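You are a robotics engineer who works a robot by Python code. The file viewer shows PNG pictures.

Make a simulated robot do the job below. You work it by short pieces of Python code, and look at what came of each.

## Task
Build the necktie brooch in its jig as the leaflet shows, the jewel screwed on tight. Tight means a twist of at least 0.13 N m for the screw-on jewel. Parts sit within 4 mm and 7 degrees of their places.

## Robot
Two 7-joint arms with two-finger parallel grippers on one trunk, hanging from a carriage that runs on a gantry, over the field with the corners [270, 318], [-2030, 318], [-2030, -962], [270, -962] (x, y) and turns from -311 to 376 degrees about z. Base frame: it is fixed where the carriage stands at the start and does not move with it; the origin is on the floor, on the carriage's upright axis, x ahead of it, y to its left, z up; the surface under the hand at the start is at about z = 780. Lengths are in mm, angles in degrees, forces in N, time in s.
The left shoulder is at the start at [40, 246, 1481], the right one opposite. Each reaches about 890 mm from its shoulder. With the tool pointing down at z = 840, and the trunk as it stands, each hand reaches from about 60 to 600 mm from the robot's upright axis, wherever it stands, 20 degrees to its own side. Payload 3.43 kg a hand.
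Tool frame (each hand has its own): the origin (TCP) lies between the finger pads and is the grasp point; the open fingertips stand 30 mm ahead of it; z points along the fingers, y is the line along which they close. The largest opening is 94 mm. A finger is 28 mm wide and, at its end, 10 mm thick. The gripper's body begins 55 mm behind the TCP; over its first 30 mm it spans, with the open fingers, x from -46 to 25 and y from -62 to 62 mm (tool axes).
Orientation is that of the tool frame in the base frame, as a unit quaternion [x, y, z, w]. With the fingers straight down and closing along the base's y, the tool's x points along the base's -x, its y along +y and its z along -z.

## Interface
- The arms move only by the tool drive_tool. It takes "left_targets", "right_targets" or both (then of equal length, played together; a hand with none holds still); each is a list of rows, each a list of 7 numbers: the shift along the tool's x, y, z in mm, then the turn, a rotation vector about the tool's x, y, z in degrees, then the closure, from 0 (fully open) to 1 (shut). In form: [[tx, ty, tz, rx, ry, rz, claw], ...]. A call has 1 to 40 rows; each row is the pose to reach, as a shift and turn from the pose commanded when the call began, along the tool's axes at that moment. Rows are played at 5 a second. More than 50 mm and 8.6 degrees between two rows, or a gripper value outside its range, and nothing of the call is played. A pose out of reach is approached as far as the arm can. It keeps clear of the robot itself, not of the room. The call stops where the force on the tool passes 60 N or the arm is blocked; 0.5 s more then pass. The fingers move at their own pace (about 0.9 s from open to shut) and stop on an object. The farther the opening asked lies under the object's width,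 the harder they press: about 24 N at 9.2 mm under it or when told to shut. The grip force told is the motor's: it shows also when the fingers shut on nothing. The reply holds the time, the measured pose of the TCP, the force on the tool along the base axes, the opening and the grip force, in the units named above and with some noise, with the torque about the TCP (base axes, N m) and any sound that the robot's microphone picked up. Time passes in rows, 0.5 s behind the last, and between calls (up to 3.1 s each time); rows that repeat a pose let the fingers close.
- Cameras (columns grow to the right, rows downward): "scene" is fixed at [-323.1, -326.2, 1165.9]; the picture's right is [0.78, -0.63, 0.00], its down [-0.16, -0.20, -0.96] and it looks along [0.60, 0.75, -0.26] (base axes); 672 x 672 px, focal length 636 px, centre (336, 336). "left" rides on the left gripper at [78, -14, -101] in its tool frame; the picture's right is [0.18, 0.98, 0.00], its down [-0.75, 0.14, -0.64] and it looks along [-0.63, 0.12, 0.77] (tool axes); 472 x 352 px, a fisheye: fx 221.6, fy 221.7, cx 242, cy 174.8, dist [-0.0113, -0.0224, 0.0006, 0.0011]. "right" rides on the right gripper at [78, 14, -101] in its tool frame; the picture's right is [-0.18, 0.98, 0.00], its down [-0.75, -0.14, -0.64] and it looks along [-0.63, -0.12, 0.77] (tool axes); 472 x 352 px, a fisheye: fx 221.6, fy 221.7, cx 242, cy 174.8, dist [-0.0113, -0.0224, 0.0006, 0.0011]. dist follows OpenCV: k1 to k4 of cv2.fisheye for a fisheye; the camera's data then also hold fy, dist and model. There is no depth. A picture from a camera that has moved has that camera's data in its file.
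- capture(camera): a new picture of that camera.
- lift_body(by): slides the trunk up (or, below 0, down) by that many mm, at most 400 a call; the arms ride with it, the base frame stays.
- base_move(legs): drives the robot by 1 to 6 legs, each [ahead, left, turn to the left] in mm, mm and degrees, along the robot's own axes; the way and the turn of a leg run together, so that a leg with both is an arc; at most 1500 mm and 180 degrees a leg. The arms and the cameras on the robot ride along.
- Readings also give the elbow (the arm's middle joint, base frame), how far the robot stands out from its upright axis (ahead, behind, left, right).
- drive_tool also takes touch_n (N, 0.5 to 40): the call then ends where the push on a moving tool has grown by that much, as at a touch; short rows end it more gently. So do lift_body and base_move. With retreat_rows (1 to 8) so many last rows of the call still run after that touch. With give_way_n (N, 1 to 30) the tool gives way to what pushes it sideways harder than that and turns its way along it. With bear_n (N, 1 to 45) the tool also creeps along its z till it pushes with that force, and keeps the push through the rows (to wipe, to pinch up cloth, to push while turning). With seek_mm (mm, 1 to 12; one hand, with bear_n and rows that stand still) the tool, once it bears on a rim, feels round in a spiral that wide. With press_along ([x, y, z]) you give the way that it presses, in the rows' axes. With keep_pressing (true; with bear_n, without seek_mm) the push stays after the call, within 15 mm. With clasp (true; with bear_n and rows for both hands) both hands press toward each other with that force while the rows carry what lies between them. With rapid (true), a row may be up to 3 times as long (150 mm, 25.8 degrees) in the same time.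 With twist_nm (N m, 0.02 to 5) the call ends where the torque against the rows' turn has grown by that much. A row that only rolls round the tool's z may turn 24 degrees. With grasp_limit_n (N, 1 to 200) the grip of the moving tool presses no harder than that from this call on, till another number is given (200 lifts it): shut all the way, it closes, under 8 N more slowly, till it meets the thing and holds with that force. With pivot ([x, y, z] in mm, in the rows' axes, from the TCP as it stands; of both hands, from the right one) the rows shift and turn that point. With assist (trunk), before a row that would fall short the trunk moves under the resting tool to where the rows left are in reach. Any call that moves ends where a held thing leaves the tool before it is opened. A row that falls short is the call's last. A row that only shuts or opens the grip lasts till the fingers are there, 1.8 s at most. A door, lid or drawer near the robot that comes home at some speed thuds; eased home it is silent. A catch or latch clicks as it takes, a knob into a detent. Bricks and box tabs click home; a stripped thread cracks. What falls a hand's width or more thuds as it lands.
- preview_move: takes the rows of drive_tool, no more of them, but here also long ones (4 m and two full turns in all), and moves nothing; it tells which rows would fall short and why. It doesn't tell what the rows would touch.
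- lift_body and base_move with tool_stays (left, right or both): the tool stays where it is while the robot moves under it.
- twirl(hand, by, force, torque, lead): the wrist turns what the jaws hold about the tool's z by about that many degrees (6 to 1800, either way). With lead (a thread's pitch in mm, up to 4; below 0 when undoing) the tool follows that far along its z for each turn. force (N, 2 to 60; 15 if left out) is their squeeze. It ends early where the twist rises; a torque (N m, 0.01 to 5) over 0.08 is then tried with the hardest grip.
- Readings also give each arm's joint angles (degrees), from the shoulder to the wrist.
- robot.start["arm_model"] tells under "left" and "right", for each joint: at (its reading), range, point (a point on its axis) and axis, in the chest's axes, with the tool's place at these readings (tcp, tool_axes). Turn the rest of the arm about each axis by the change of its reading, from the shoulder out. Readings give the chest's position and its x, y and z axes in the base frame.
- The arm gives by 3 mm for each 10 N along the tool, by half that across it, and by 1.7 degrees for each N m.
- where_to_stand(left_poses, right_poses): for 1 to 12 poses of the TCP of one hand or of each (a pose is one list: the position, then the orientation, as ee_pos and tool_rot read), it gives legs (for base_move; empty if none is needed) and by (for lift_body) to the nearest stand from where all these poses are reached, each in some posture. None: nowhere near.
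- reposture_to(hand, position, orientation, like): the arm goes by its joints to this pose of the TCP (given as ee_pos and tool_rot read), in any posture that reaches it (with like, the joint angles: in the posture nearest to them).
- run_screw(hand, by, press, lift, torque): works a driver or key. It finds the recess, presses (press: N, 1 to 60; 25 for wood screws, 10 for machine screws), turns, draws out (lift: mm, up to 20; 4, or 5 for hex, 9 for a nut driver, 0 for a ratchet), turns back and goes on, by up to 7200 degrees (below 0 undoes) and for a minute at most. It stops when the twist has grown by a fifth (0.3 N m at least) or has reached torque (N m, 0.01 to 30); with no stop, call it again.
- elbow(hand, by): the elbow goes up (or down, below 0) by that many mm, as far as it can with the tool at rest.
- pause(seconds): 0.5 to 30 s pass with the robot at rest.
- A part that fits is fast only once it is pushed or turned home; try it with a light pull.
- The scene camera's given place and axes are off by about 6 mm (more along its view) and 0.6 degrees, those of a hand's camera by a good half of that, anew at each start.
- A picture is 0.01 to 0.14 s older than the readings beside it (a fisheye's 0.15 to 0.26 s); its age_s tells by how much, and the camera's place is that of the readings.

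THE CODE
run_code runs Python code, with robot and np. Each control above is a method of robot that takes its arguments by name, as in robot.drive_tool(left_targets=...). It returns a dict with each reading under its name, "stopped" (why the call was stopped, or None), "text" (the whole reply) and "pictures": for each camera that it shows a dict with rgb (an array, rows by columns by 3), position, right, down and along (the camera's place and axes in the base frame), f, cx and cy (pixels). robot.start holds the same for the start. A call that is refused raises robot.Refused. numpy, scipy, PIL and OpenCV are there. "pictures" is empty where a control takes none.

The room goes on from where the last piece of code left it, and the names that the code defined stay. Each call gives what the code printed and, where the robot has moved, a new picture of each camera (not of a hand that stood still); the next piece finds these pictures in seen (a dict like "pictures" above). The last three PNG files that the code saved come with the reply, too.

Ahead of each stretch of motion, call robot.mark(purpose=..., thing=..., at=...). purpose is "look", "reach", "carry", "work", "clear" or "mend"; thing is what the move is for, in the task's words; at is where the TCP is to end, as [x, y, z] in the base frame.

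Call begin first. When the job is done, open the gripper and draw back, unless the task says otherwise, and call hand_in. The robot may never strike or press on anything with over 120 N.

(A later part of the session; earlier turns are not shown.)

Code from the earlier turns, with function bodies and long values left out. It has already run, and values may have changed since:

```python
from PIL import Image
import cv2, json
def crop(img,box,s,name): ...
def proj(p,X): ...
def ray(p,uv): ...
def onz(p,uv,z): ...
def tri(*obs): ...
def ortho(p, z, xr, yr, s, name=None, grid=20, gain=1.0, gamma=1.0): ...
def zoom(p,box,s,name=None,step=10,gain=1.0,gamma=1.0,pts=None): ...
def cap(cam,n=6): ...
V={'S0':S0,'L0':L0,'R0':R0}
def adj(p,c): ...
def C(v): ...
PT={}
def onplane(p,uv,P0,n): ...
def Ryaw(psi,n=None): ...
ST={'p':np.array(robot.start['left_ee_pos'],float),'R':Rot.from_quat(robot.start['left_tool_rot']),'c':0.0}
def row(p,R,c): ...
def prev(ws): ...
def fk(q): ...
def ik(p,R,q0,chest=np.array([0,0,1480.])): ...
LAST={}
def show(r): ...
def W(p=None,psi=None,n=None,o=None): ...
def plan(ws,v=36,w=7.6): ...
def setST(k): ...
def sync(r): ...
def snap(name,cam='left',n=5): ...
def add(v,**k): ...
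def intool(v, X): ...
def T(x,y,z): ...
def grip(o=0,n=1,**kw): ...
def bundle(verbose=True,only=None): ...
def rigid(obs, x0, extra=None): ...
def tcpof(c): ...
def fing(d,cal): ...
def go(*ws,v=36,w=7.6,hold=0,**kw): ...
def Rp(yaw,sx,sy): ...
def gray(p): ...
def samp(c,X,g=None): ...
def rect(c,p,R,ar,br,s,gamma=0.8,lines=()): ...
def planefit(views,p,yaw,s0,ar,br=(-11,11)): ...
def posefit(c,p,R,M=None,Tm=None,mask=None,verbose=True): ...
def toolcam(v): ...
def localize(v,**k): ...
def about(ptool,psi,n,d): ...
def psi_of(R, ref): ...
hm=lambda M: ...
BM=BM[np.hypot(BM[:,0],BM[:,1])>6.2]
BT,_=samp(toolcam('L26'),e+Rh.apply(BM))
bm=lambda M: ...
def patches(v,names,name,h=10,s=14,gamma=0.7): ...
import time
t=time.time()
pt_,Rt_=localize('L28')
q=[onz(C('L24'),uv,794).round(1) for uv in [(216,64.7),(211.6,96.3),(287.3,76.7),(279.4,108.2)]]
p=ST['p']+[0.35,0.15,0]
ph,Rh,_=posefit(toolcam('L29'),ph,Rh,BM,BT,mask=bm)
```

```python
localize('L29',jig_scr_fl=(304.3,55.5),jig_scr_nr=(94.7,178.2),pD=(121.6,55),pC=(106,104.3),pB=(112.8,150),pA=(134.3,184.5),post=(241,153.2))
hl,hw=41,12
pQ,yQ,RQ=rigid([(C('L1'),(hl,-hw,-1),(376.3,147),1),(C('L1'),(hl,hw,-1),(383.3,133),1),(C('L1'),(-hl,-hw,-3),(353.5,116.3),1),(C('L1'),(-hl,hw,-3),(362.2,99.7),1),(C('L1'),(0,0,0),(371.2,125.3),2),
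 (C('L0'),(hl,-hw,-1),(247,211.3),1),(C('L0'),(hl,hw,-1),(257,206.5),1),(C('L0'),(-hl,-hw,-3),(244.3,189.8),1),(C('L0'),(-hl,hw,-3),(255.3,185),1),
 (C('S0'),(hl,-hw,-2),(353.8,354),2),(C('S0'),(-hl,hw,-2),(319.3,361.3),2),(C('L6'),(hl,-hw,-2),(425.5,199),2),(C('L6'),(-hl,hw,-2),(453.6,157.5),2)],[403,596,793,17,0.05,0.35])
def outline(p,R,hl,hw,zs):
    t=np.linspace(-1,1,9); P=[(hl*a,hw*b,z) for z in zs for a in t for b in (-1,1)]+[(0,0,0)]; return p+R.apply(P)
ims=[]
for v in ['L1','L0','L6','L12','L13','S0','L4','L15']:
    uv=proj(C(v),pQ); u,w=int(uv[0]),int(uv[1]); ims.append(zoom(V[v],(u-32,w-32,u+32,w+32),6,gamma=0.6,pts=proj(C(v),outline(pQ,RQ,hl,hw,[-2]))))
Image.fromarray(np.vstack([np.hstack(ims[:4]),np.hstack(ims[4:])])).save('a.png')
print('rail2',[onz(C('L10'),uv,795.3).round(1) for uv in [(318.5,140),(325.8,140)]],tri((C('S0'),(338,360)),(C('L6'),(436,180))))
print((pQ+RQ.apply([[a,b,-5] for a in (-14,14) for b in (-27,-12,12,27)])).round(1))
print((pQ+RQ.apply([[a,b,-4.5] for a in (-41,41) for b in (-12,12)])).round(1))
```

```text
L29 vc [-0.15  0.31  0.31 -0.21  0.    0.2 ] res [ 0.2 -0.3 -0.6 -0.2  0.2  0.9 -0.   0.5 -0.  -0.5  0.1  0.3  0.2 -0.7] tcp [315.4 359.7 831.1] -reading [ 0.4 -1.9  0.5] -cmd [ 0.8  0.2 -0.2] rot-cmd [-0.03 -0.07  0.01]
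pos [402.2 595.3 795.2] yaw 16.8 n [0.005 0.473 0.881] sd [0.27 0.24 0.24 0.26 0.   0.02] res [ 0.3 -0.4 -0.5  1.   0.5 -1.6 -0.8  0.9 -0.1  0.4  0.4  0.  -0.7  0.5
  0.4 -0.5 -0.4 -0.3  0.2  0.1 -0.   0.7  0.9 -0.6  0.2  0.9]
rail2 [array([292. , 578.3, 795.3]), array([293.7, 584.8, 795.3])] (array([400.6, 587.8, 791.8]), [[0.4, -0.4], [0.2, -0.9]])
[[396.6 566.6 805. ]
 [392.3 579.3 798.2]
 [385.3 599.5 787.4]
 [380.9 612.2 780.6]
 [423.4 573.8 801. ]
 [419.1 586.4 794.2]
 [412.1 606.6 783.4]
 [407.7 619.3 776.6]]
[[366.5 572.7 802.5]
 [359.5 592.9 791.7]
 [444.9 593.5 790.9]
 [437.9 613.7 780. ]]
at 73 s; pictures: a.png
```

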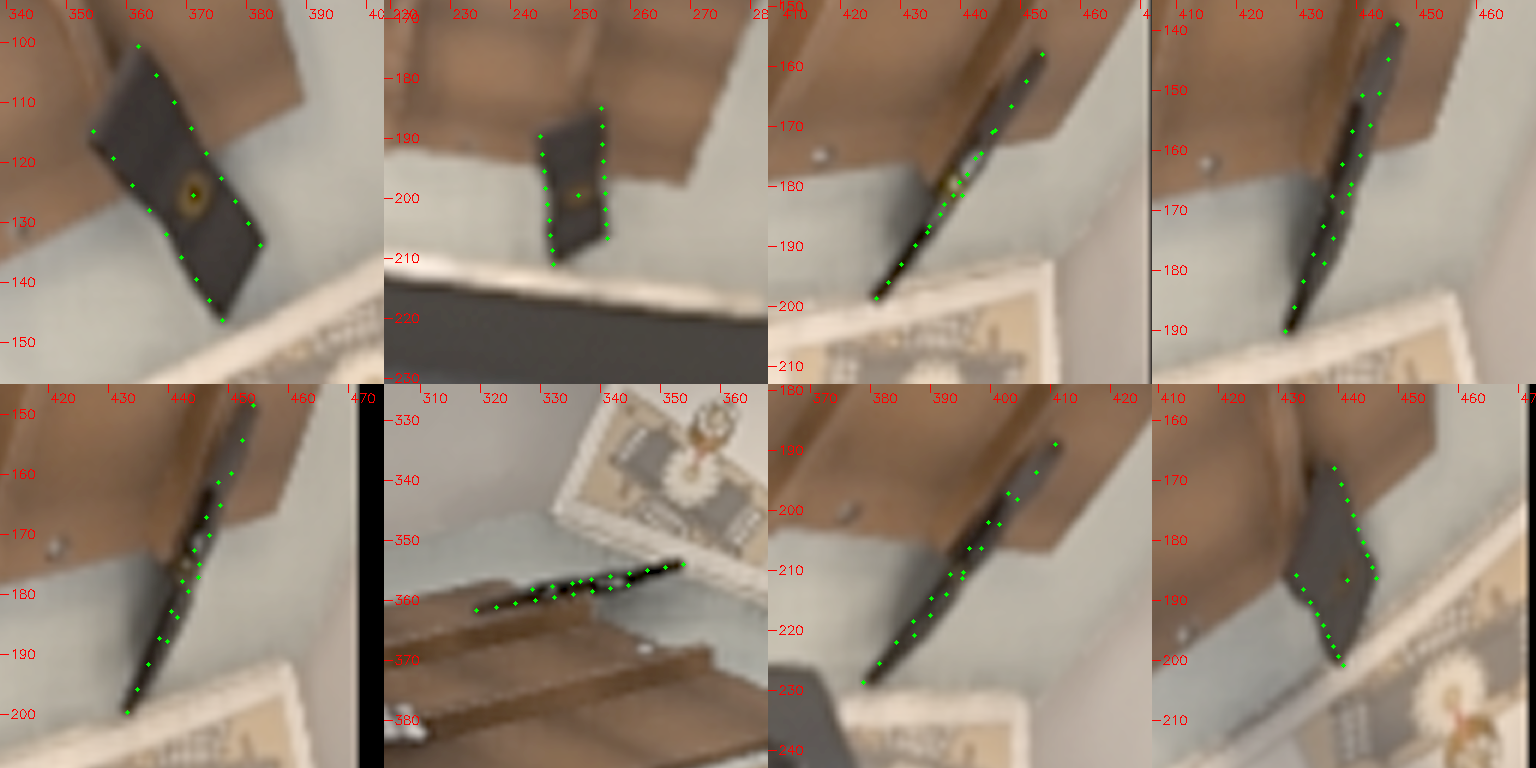

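```python
uQ=np.array([0.966,0.259,0]); wQ=np.array([-0.259,0.966,0]); cQ=np.array([402.2,594.1,0])
robot.mark(purpose='clear',thing='check bow',at=[315,360,858])
r=grip(33)
g=cQ+7*uQ+[-0.8,-0.5,0]
robot.mark(purpose='reach',thing='black bow',at=[g[0],g[1],818.])
r=go(W(ST['p']+[0,1,28]),W([355,465,900],-42),W(g+[0,0,920],15,o=40),v=32)
def lift(by):
    z0=LAST['r']['chest position'][2]; r=robot.lift_body(by=by); ST['p']=ST['p']+[0,0,r['chest position'][2]-z0]; show(r); return r
r=lift(-70)
snap('L30'); zoom(V['L30'],(150,30,350,200),7,'a.png',gamma=0.55,pts=np.vstack([proj(C('L30'),outline(pQ,RQ,hl,hw,[-2]))]+[proj(C('L30'),PT[n]) for n in ['bb_fl','bb_scr_f','bb_fr']]))
V['S15']=cap('scene',6); zoom(V['S15'],(290,325,440,445),9,'b.png',gamma=0.7)
```

```text
stopped None | t 73.6 pos [314.  359.8 830.9] err [-0.5  0.2 -0.4] rot err [ 0.    0.   -0.02] F [-0.5, 0.4, 0.3] T [0.01, 0.01, 0.01] open 33.0 grip 0.0 q [-1.8, 41.2, -26.2, 82.1, -54.2, -44.6, -11.9] elbow [58.5, 456.0, 1217.1] chest [0.3, 0.6, 1481.4]
   left_mean force : [0.17, -0.34, 0.07]
   right_mean force : [0.06, 0.18, -0.08]
   left joints allow a turn about the tool's z of : [190.0, -290.0]
16 rows stopped None | t 77.3 pos [408.5 595.5 918.4] err [ 0.3  0.1 -1.6] rot err [-0.1  -0.13  0.06] F [-0.8, -0.7, -0.3] T [0.01, -0.01, -0.03] open 40.2 grip 0.1 q [18.0, 42.0, 4.9, 45.2, -68.4, -49.0, 56.4] elbow [148.2, 473.9, 1252.1] chest [0.3, 0.6, 1480.9]
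   left joints allow a turn about the tool's z of : [270.0, -340.0]
stopped None | t 78.7 pos [408.2 595.6 849.8] err [0.  0.2 0.6] rot err [ 0.11  0.01 -0.05] F [0.9, -0.7, 0.0] T [0.03, 0.02, 0.04] open 40.2 grip 0.1 q [17.7, 41.6, 6.2, 45.4, -68.4, -50.1, 55.5] elbow [145.9, 475.6, 1181.8] chest [-0.6, 0.2, 1410.1]
at 79 s; pictures: scene, right, left, a.png, b.png
```

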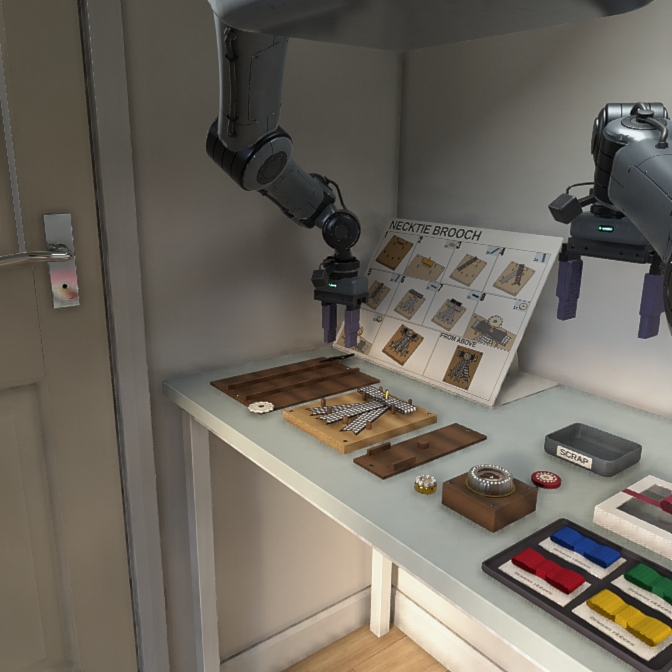

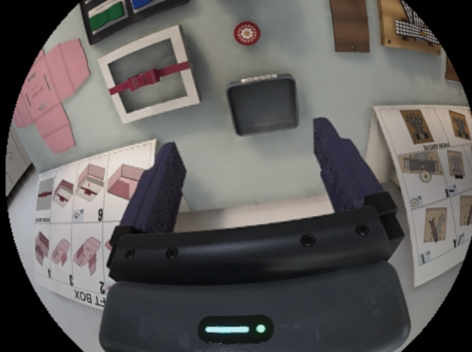

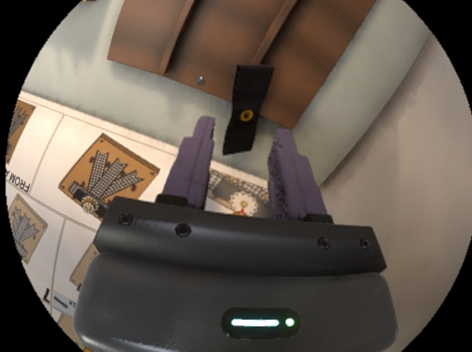

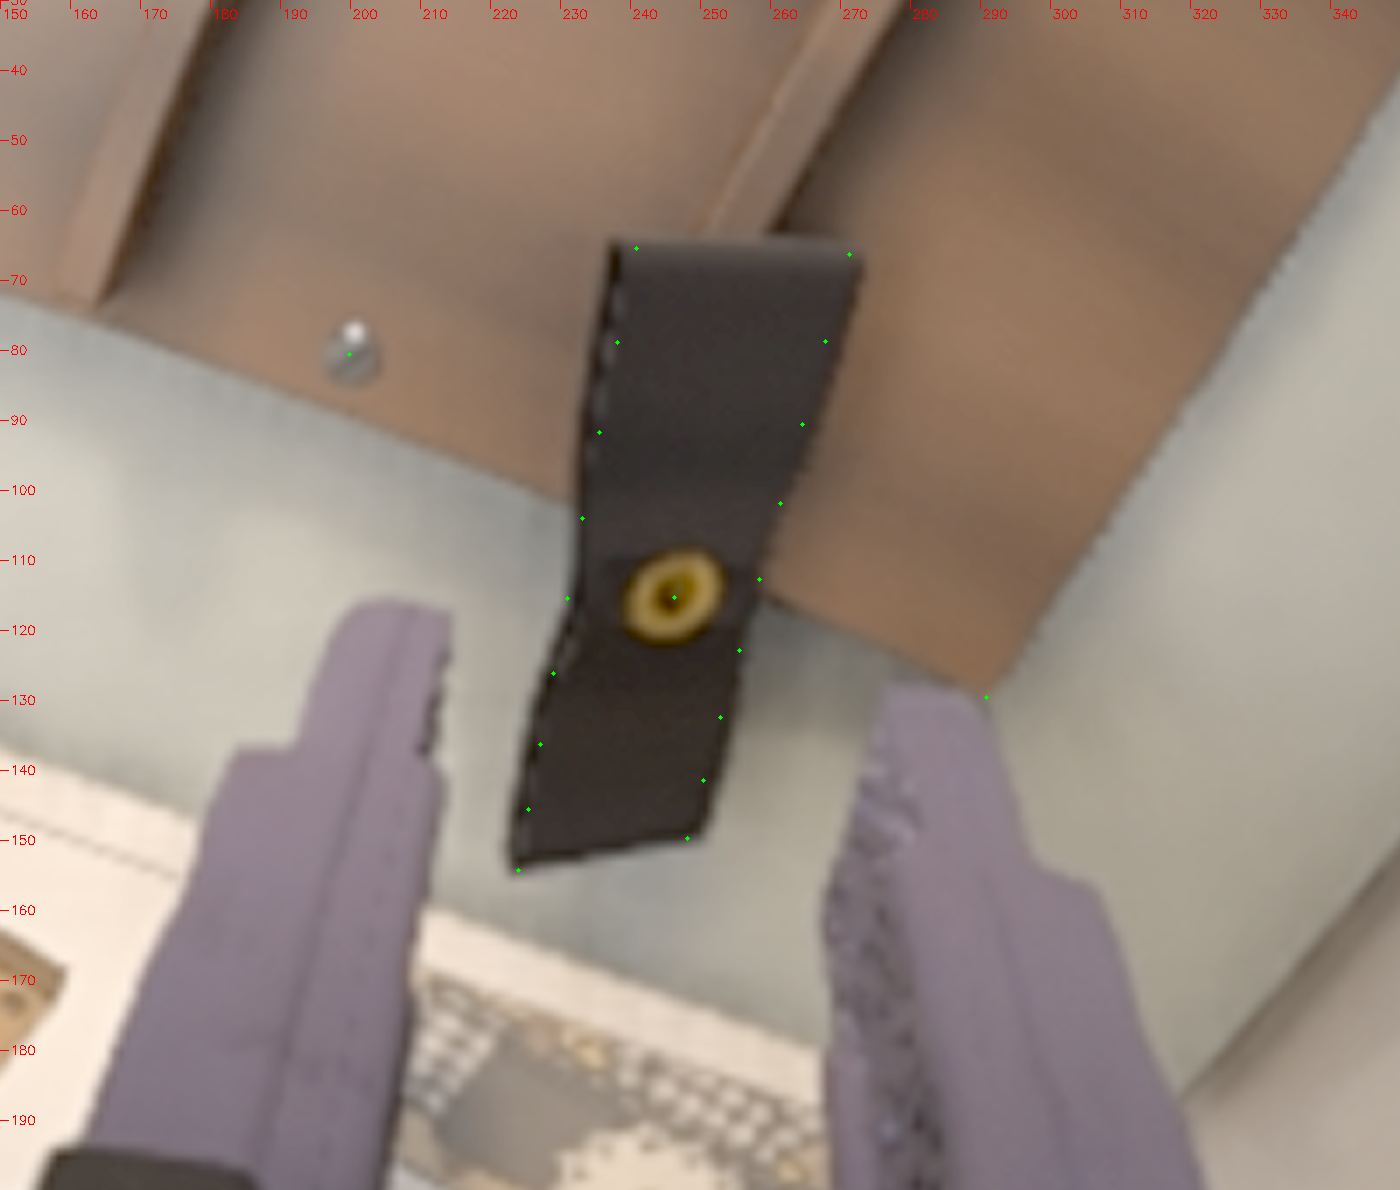

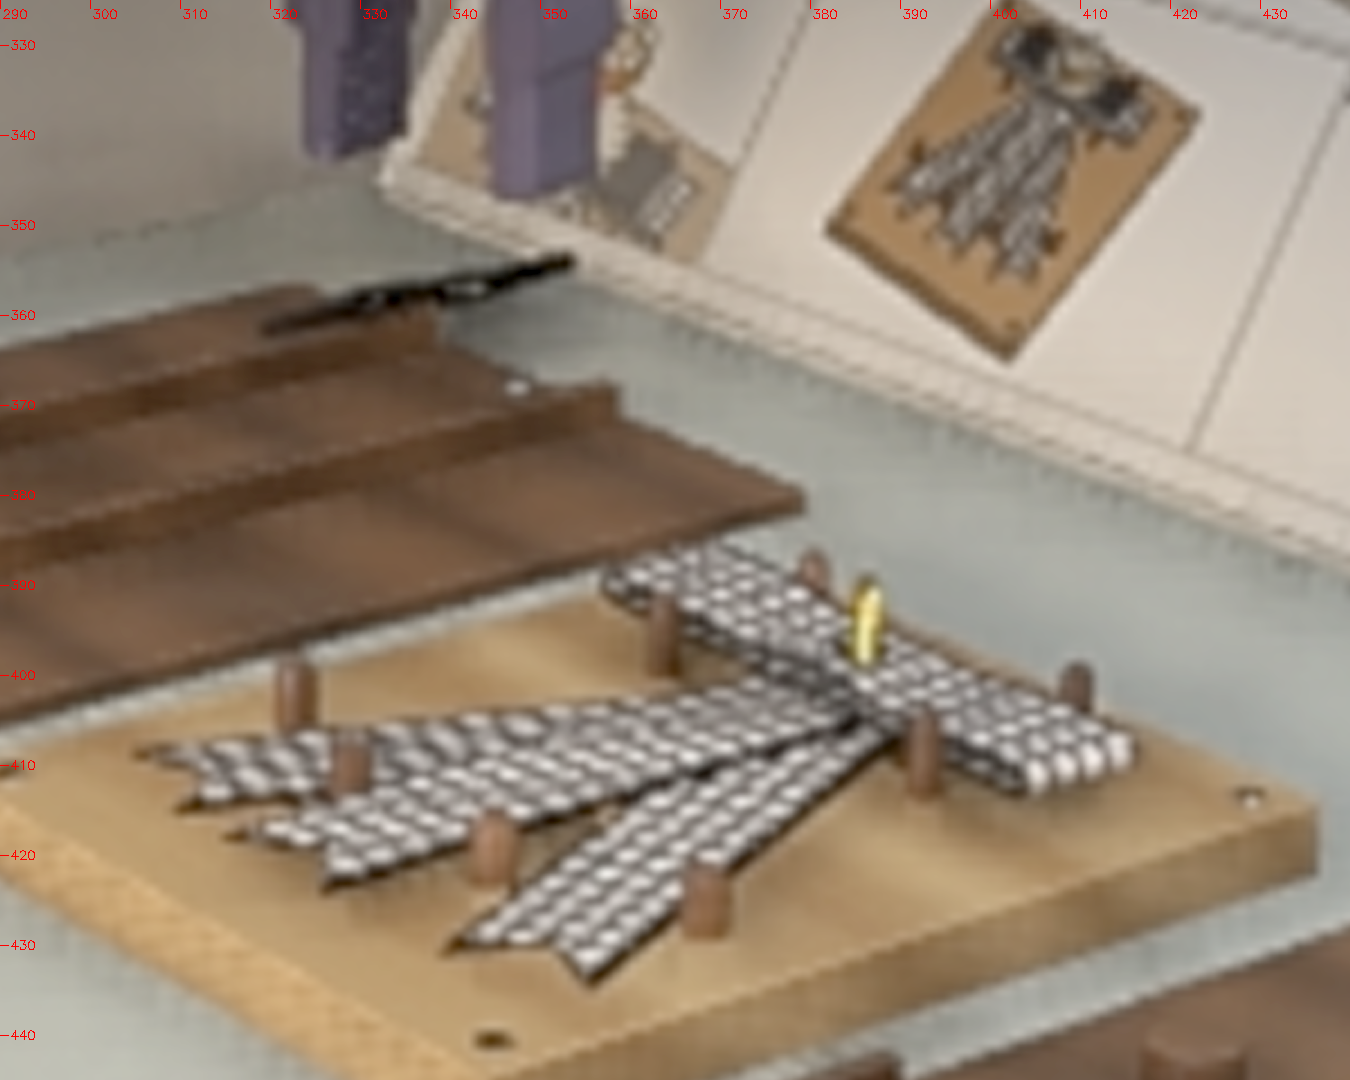

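```python
pt_,Rt_=localize('L30',bb_scr_f=(200.4,80.7),bb_fl=(291.8,129.8))
print('table edge',onz(C('L30'),(320,186),780),onz(C('L30'),(346,157.5),780),'rail',[onz(C('L30'),uv,795.4).round(1) for uv in [(249.8,63),(259,63),(163.3,73.7)]])
g=ST['p']+[0,0,817.8-pt_[2]]
r=go(W(g),v=8,touch_n=3)
if not r['stopped']:
    robot.mark(purpose='work',thing='black bow',at=(g+19*wQ-5*uQ).tolist())
    r=go(W(g+14*wQ),W(g+26*wQ-2*uQ),W(g+20*wQ-5*uQ),v=5,touch_n=4)
snap('L31'); zoom(V['L31'],(150,30,350,200),7,'a.png',gamma=0.55)
V['S16']=cap('scene',6); zoom(V['S16'],(290,325,370,385),14,'b.png',gamma=0.6)
```

```text
L30 vc [-0.38 -0.27  0.54  0.02 -0.07  0.01] res [-0.2 -0.   0.1  0. ] tcp [409.1 594.6 850. ] -reading [ 0.9 -1.   0.2] -cmd [ 1.  -0.8  0.8] rot-cmd [-0.13 -0.05  0.12]
table edge [446.21917526 707.10461673 780.        ] [402.0792965  708.39373838 780.        ] rail [array([364.2, 578.9, 795.4]), array([361.3, 584.5, 795.4]), array([395.3, 524.4, 795.4])]
5 rows stopped None | t 80.6 pos [409.9 596.6 816. ] err [ 1.7  1.2 -1. ] rot err [ 0.13 -0.1  -0.05] F [-0.4, -0.2, 1.2] T [0.0, 0.01, -0.01] open 40.2 grip 0.0 q [20.3, 40.0, 2.6, 37.6, -59.9, -47.2, 47.6] elbow [157.3, 464.9, 1178.2] chest [-0.7, 0.1, 1410.0]
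   left joints allow a turn about the tool's z of : [300.0, -330.0]
8 rows stopped stopped in row 8 (left hand): the force on the tool changed by as much as was asked; the commanded pose now lies on the row's line, as far along as the tool got | t 82.8 pos [400.1 617.9 817. ] err [-0.5 -0.3  0. ] rot err [ 0.13 -0.1   0.06] F [0.1, -0.4, -0.4] T [0.02, -0.04, 0.0] open 40.2 grip 0.0 q [21.4, 41.5, 2.5, 33.6, -58.7, -45.4, 43.9] elbow [160.9, 470.0, 1187.8] chest [-0.7, 0.1, 1410.0]
   left joints allow a turn about the tool's z of : [300.0, -330.0]
   stopped in row 8 (left hand) : the force on the tool changed by as much as was asked; the commanded pose now lies on the row's line, as far along as the tool got
at 83 s; pictures: scene, left, a.png, b.png
```

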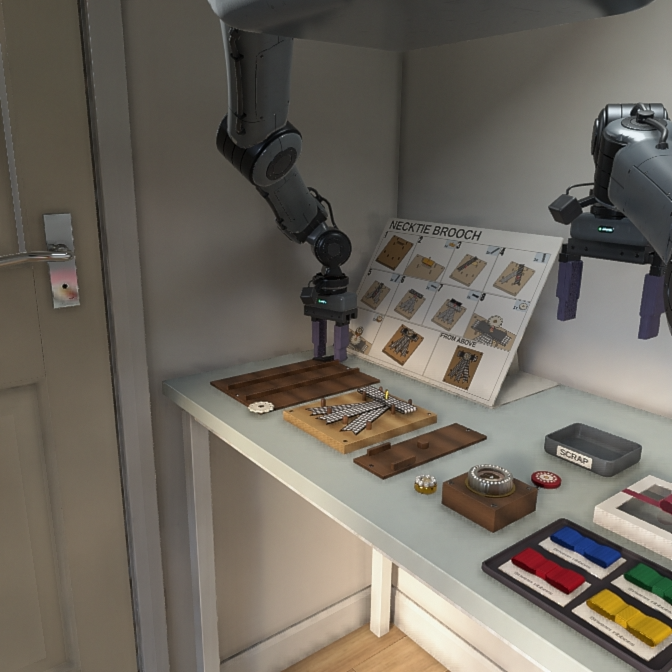

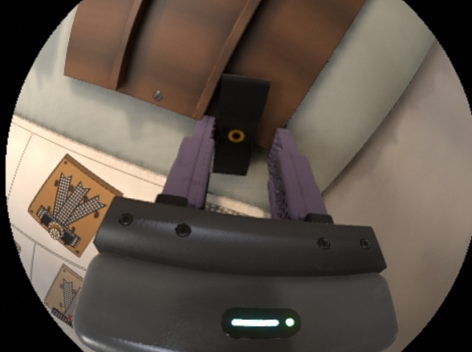

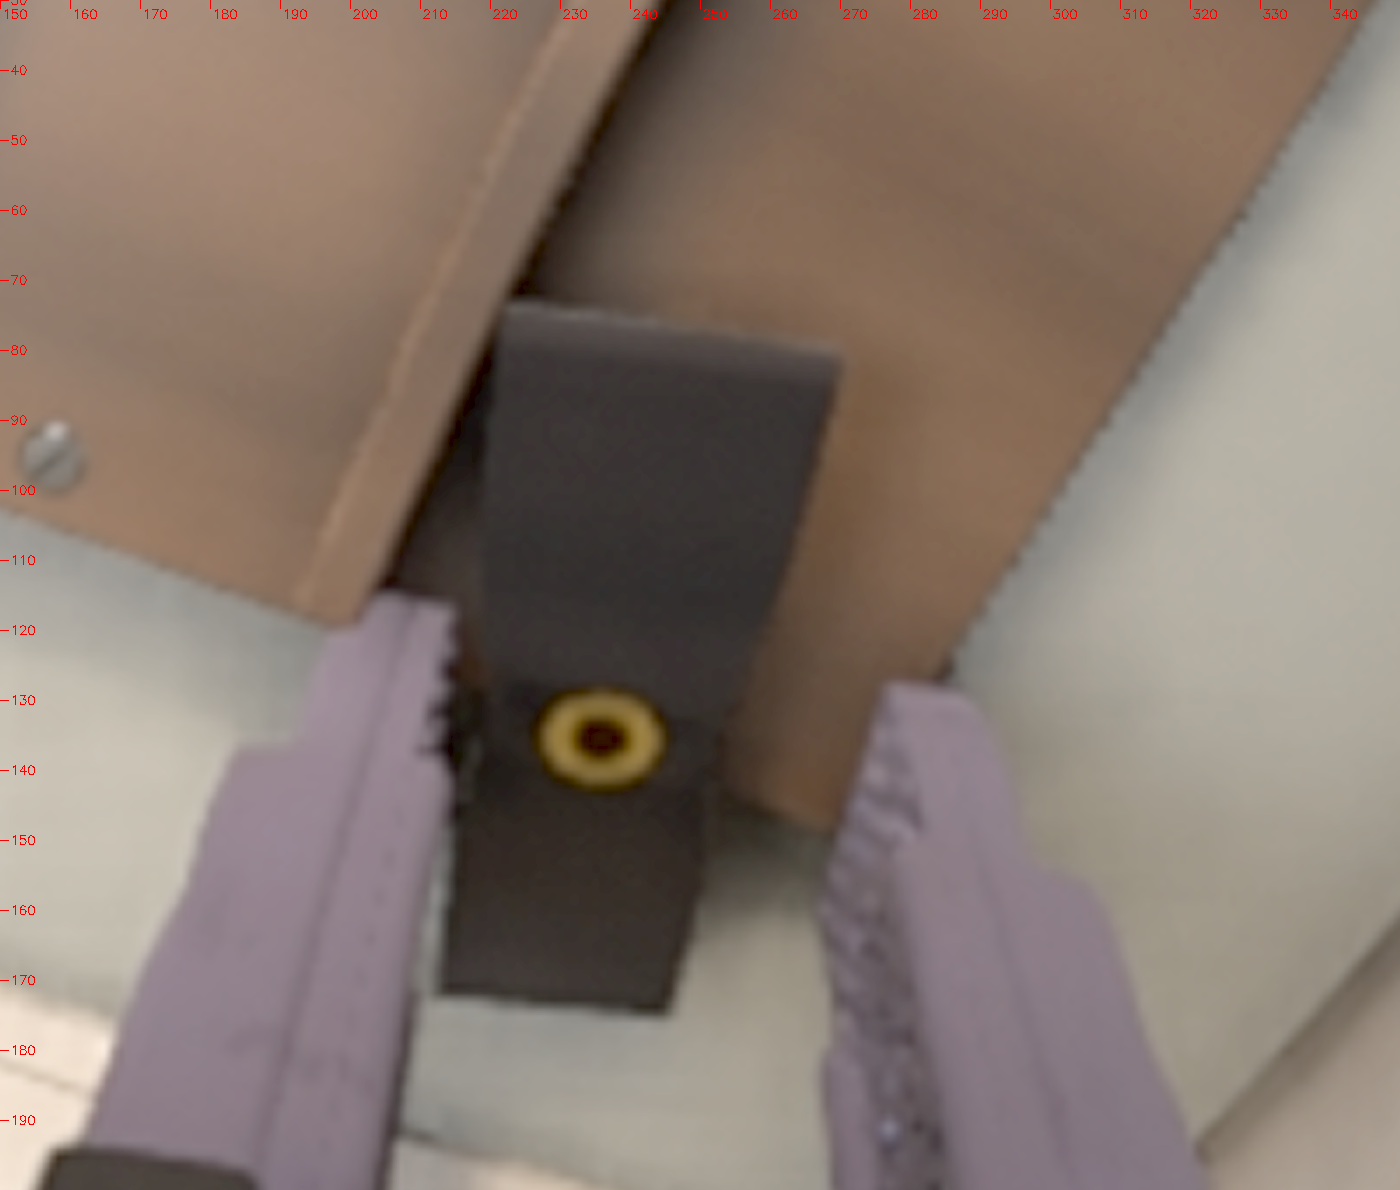

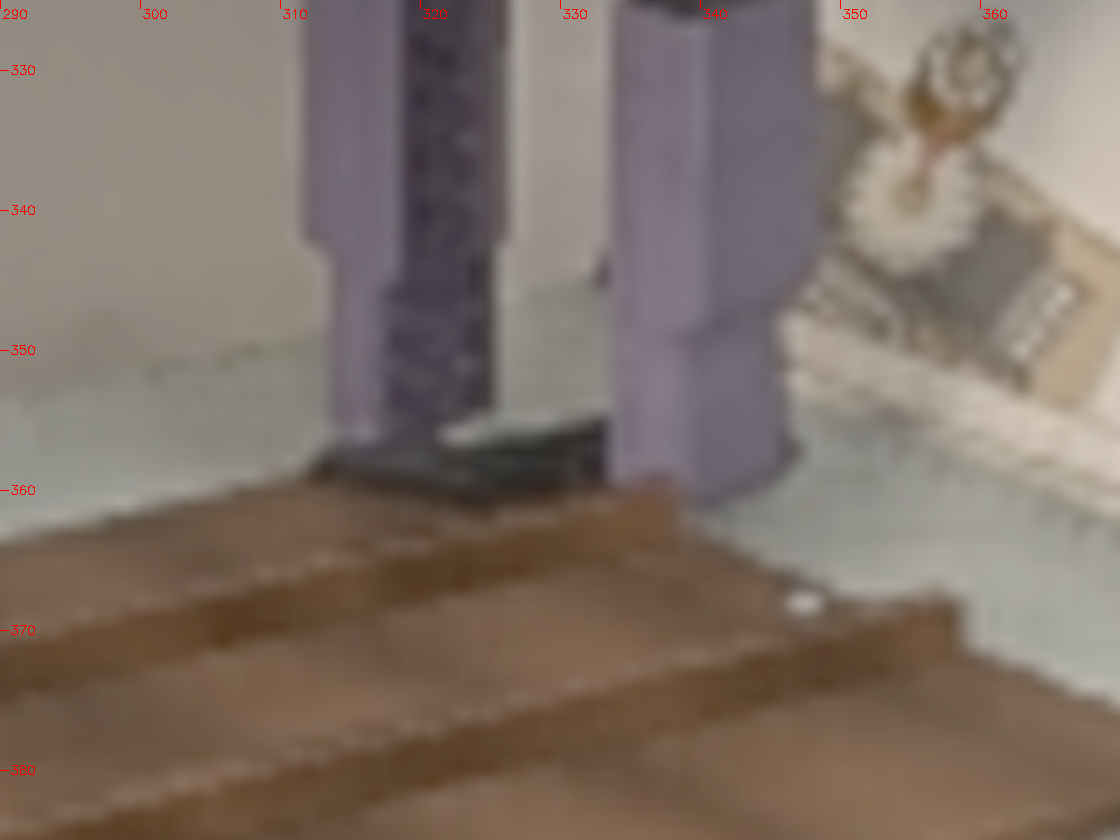

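```python
pt_,Rt_=localize('L31',bb_scr_f=(157.5,95.3))
c=C('L31'); hl,hw=42,13
pQ,yQ,RQ=rigid([(c,(hl,-hw,-1.5),(212.6,172),1),(c,(hl,hw,-1.5),(245.8,175.3),1),(c,(-hl,-hw,-3),(222,72.8),1),(c,(-hl,hw,-3),(270.6,79.8),1),(c,(0,0,0),(235.9,135.4),2)],[396,612,790,15,0,0],extra=lambda x,R:[(x[2]-790.3)/1.0])
print(intool('L31',pQ),(Rt_.inv()*RQ).apply([1,0,0]),(Rt_.inv()*RQ).apply([0,0,1]))
KL=[(-42,13,42,13),(-42,-13,42,-13),(42,-13,42,13),(-42,-13,-42,13),(-2,0,2,0),(0,-2,0,2)]
Image.fromarray(rect(c,pQ,RQ,(-55,55),(-35,30),12,lines=KL,gamma=0.55)).save('a.png')
```

```text
L31 vc [-0.56  0.19 -0.16 -0.01 -0.06 -0.03] res [-0.  0.] tcp [400.8 616.  816.3] -reading [ 0.7 -1.9 -0.7] -cmd [ 0.2 -2.2 -0.7] rot-cmd [-0.12 -0.08  0.22]
pos [397.9 610.1 790.9] yaw 16.8 n [0.178 0.071 0.982] sd [0.19 0.12 0.36 0.18 0.01 0.02] res [ 0.4 -0.2 -0.5  0.   0.8  0.2 -1.  -0.1  0.2 -0.1  0.6]
[ 4.39302054 -4.84136302 25.36953548] [-0.9811363   0.02663204  0.19147402] [-0.19100104  0.01931865 -0.98139971]
at 83 s; pictures: a.png
```

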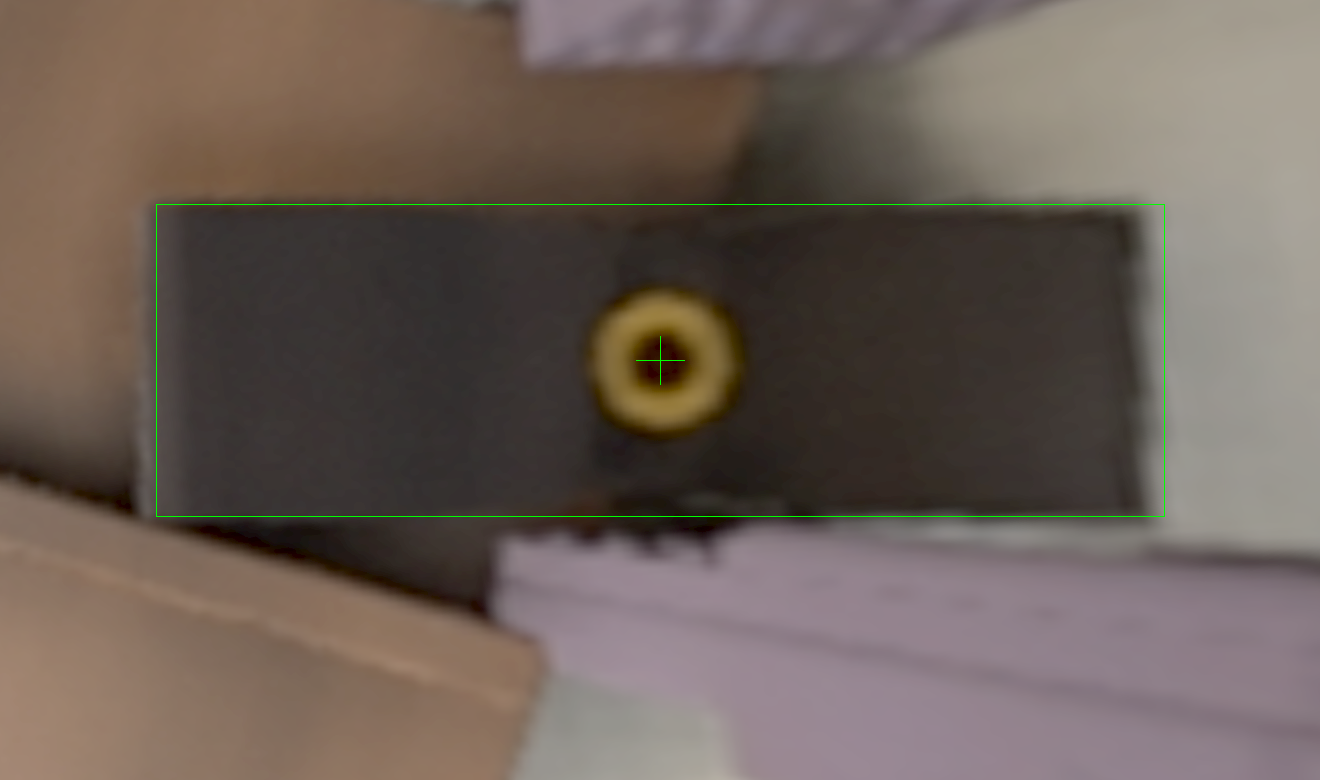

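```python
cs=C('S16')
for hl in (41,42):
  pQ,yQ,RQ=rigid([(c,(hl,-hw,-1.5),(212.6,172),1),(c,(hl,hw,-1.5),(245.8,175.3),1),(c,(-hl,-hw,-3),(222,72.8),1),(c,(-hl,hw,-3),(270.6,79.8),1),(c,(0,0,0),(235.9,135.4),1),(cs,(-hl,hw,-2.5),(311.8,358.3),1.5),(cs,(hl,-hw,-2.5),(347.4,357),1.5),(cs,(-hl+2,-hw,-5),(325,361.8),1)],[396,612,790,15,0,0])
print((pQ+RQ.apply([[a,b,-5] for a in (-40,0,40) for b in (-13,13)])).round(1))
zoom(V['S16'],(305,345,355,372),24,'b.png',gamma=0.6,pts=np.vstack([proj(cs,outline(pQ,RQ,hl,hw,[-2.5])),proj(cs,np.array([394.5,579,795.4])),proj(cs,PT['bb_scr_f'])]))
```

```text
pos [396.6 609.6 793.2] yaw 16.9 n [0.16  0.083 0.984] sd [0.18 0.14 0.32 0.18 0.01 0.02] res [-0.1  0.3 -0.3  0.2  0.4  0.2 -0.9 -0.2  0.1 -0.   0.1 -0.1 -0.6  0.5
 -1.6 -0.3]
pos [397.2 609.9 792.6] yaw 17.1 n [0.175 0.096 0.98 ] sd [0.18 0.14 0.32 0.17 0.01 0.02] res [ 0.2  0.6 -0.4  0.2  0.3  0.1 -0.8 -0.6  0.1  0.4 -0.  -0.2 -0.1  1.2
 -1.7 -0.5]
[[362.7 585.7 796.1]
 [354.9 610.5 795. ]
 [400.2 597.  788.2]
 [392.5 621.8 787.2]
 [437.8 608.4 780.4]
 [430.  633.2 779.3]]
at 83 s; pictures: b.png
```

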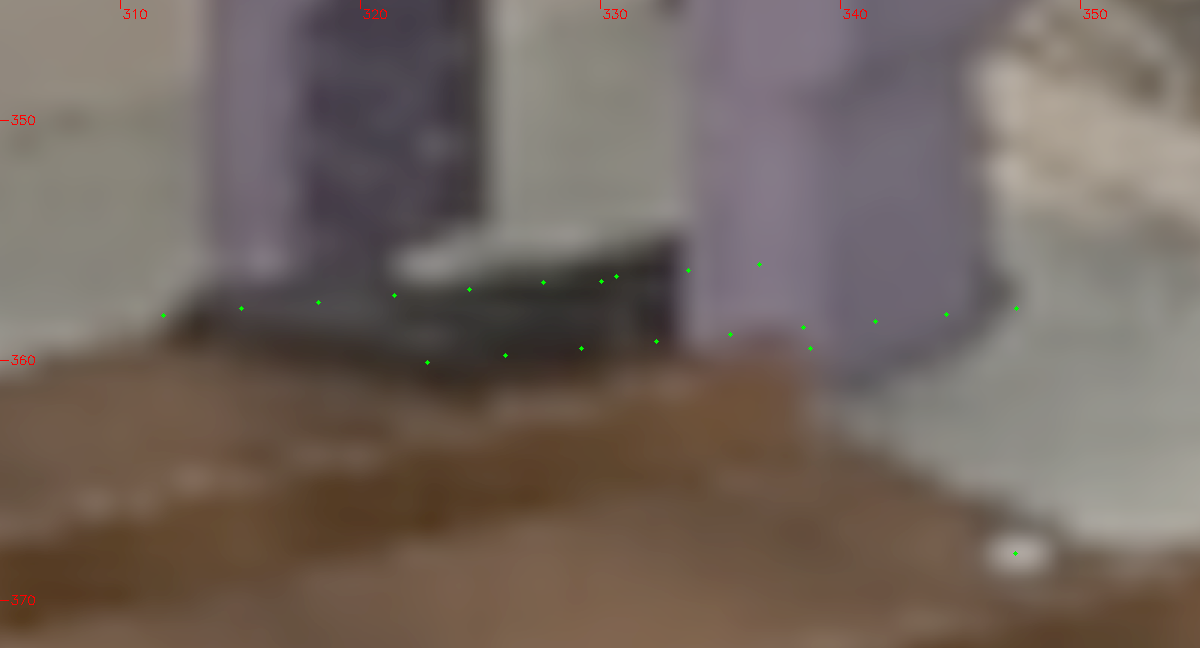

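```python
g=T(5,1.5,0.4)
robot.mark(purpose='reach',thing='black bow',at=g.tolist())
r=go(W(T(0.5,2,0.4),o=33),W(T(2,2,0.4),o=29),W(g,16),v=3,hold=2)
snap('L32'); zoom(V['L32'],(150,30,350,200),7,'a.png',gamma=0.55)
V['S17']=cap('scene',6); zoom(V['S17'],(305,345,355,372),24,'b.png',gamma=0.6)
```

```text
6 rows stopped None | t 84.2 pos [394.3 617.9 816.9] err [-1.1 -0.4  0.3] rot err [ 0.13 -0.1   0.1 ] F [-0.5, 0.2, 0.4] T [0.01, 0.03, 0.0] open 30.0 grip 0.1 q [19.8, 41.8, 3.4, 35.4, -59.5, -45.3, 45.8] elbow [153.2, 472.7, 1184.3] chest [-0.6, 0.1, 1410.0]
   left_mean force : [-0.12, -0.19, 0.53]
   right_mean force : [0.25, -0.11, -0.45]
   left joints allow a turn about the tool's z of : [300.0, -330.0]
at 84 s; pictures: scene, left, a.png, b.png
```

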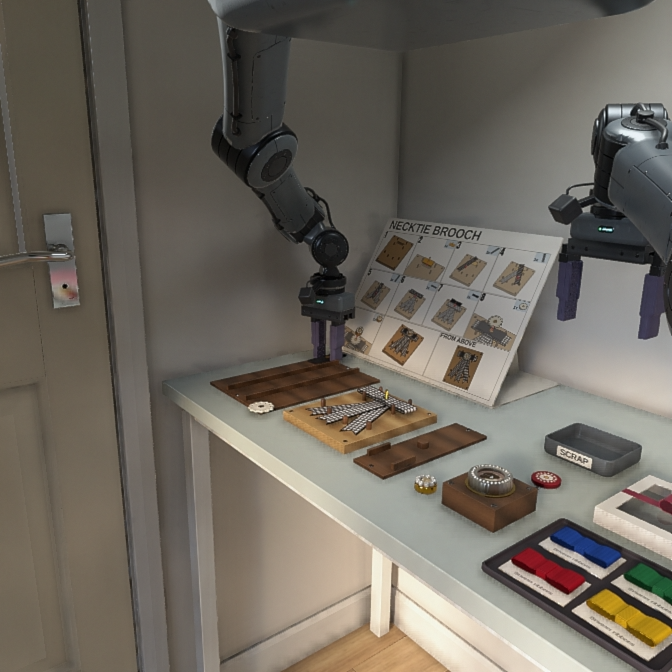

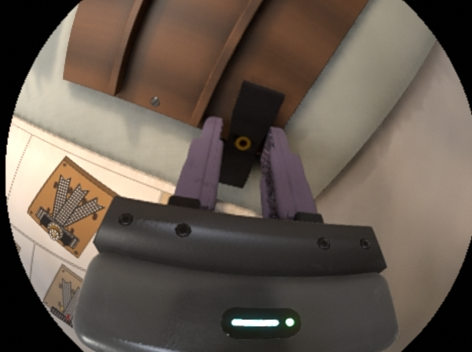

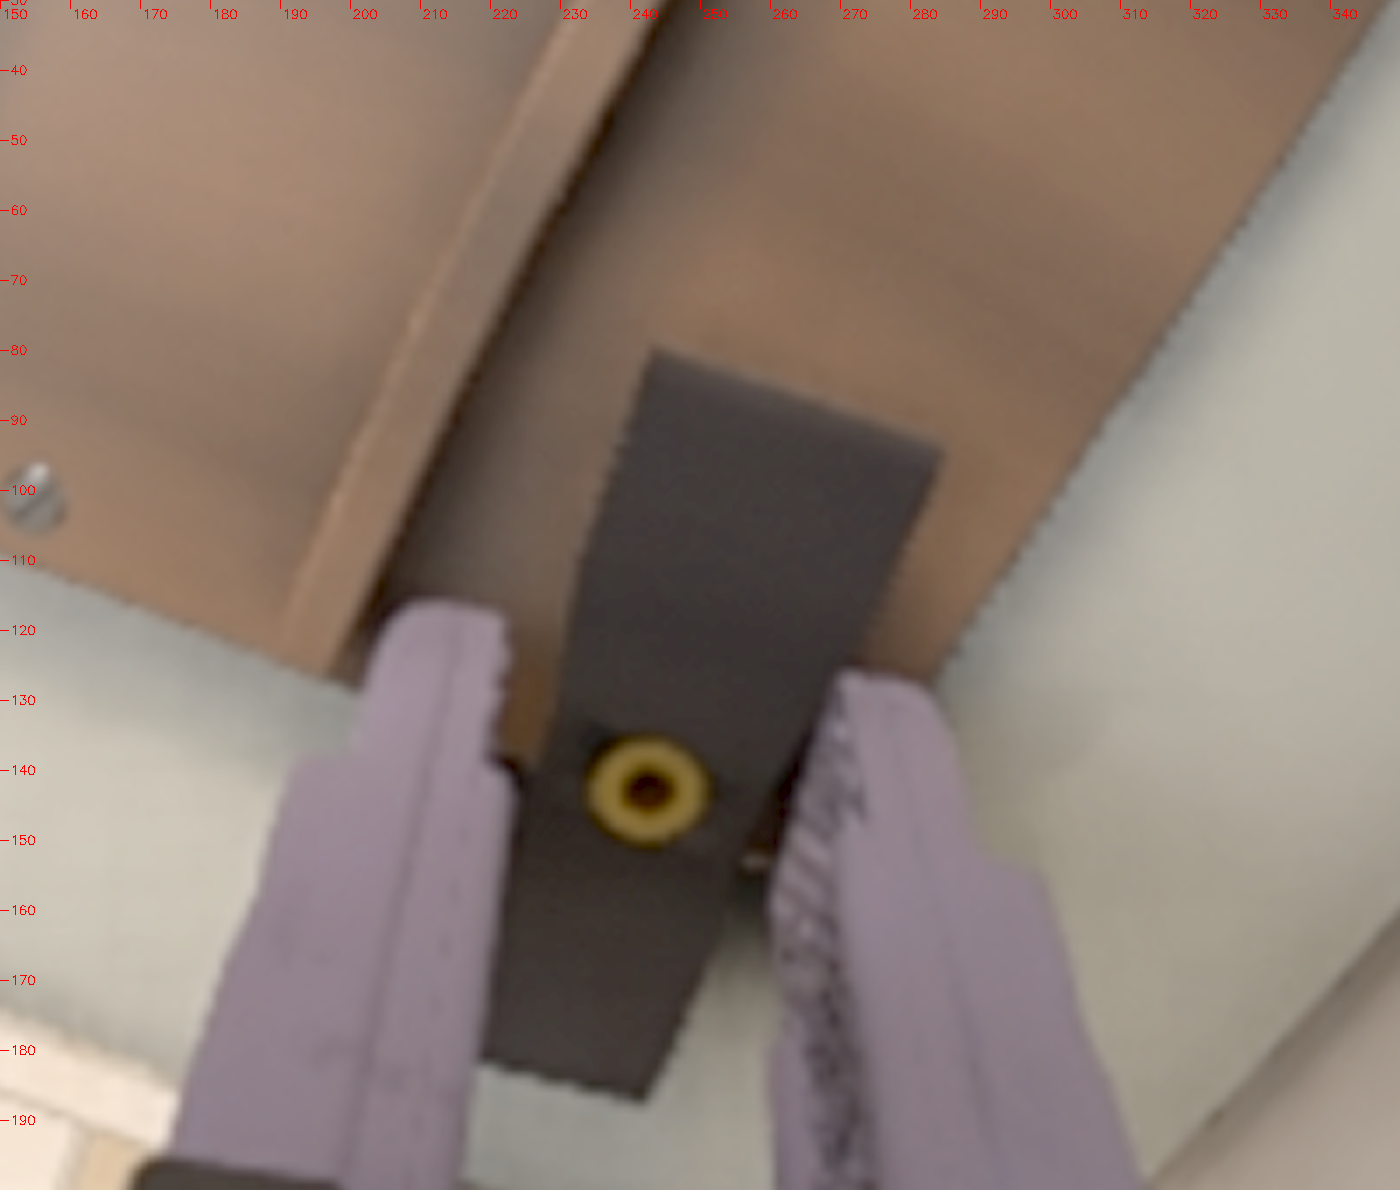

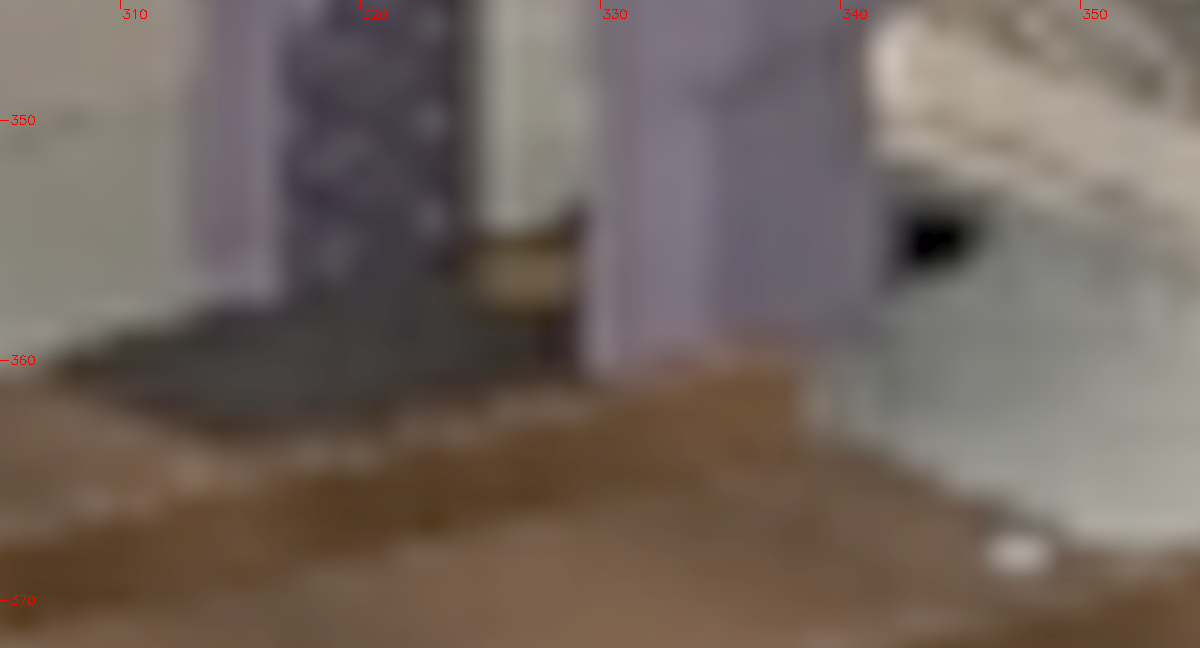

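```python
pt_,Rt_=localize('L32',bb_scr_f=(154.9,101.3)); c=C('L32'); hl=41.5
pQ,yQ,RQ=rigid([(c,(hl,hw,-2.5),(242.2,188),1),(c,(-hl,-hw,-4),(243.2,79.3),1),(c,(-hl,hw,-4),(285.3,94),1),(c,(0,0,0),(242.5,142.8),1),(cs,(0,0,0),(327,356.4),1.5),(cs,(-hl,hw,-4),(306.5,360.5),1.5)],[396,612,790,15,0,0],extra=lambda x,R:[x[4]*30,x[5]*30])
print(intool('L32',pQ))
r=grip(0,grasp_limit_n=12)
snap('L33'); zoom(V['L33'],(180,60,320,200),9,'a.png',gamma=0.55)
```

```text
L32 vc [-0.34 -0.94 -0.5   0.1  -0.05  0.03] res [-0.  -0.1] tcp [395.4 616.4 815.7] -reading [ 1.1 -1.5 -1.2] -cmd [ 0.  -1.9 -0.9] rot-cmd [-0.03 -0.03  0.16]
pos [395.8 617.1 791.8] yaw 8.4 n [ 0.034 -0.008  0.999] sd [0.2  0.18 0.37 0.23 0.01 0.01] res [-0.2 -0.1  0.8 -0.3 -0.2 -0.9  0.2  1.2  0.3 -0.1  1.1  0.3  1.  -0.2]
[-0.5332724   0.56564596 23.93948258]
stopped None | t 85.3 pos [394.2 617.9 816.8] err [-1.2 -0.4  0.2] rot err [0.11 0.02 0.1 ] F [-0.2, 0.1, 0.2] T [-0.03, 0.03, 0.01] open 23.4 grip 12.3 q [19.8, 41.8, 3.4, 35.4, -59.5, -45.3, 45.8] elbow [158.2, 475.7, 1181.8] chest [-0.7, 0.1, 1410.0]
   left_mean force : [-0.17, -0.02, 0.16]
   right_mean force : [0.04, 0.15, 0.14]
   left joints allow a turn about the tool's z of : [300.0, -330.0]
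at 85 s; pictures: scene, left, a.png
```

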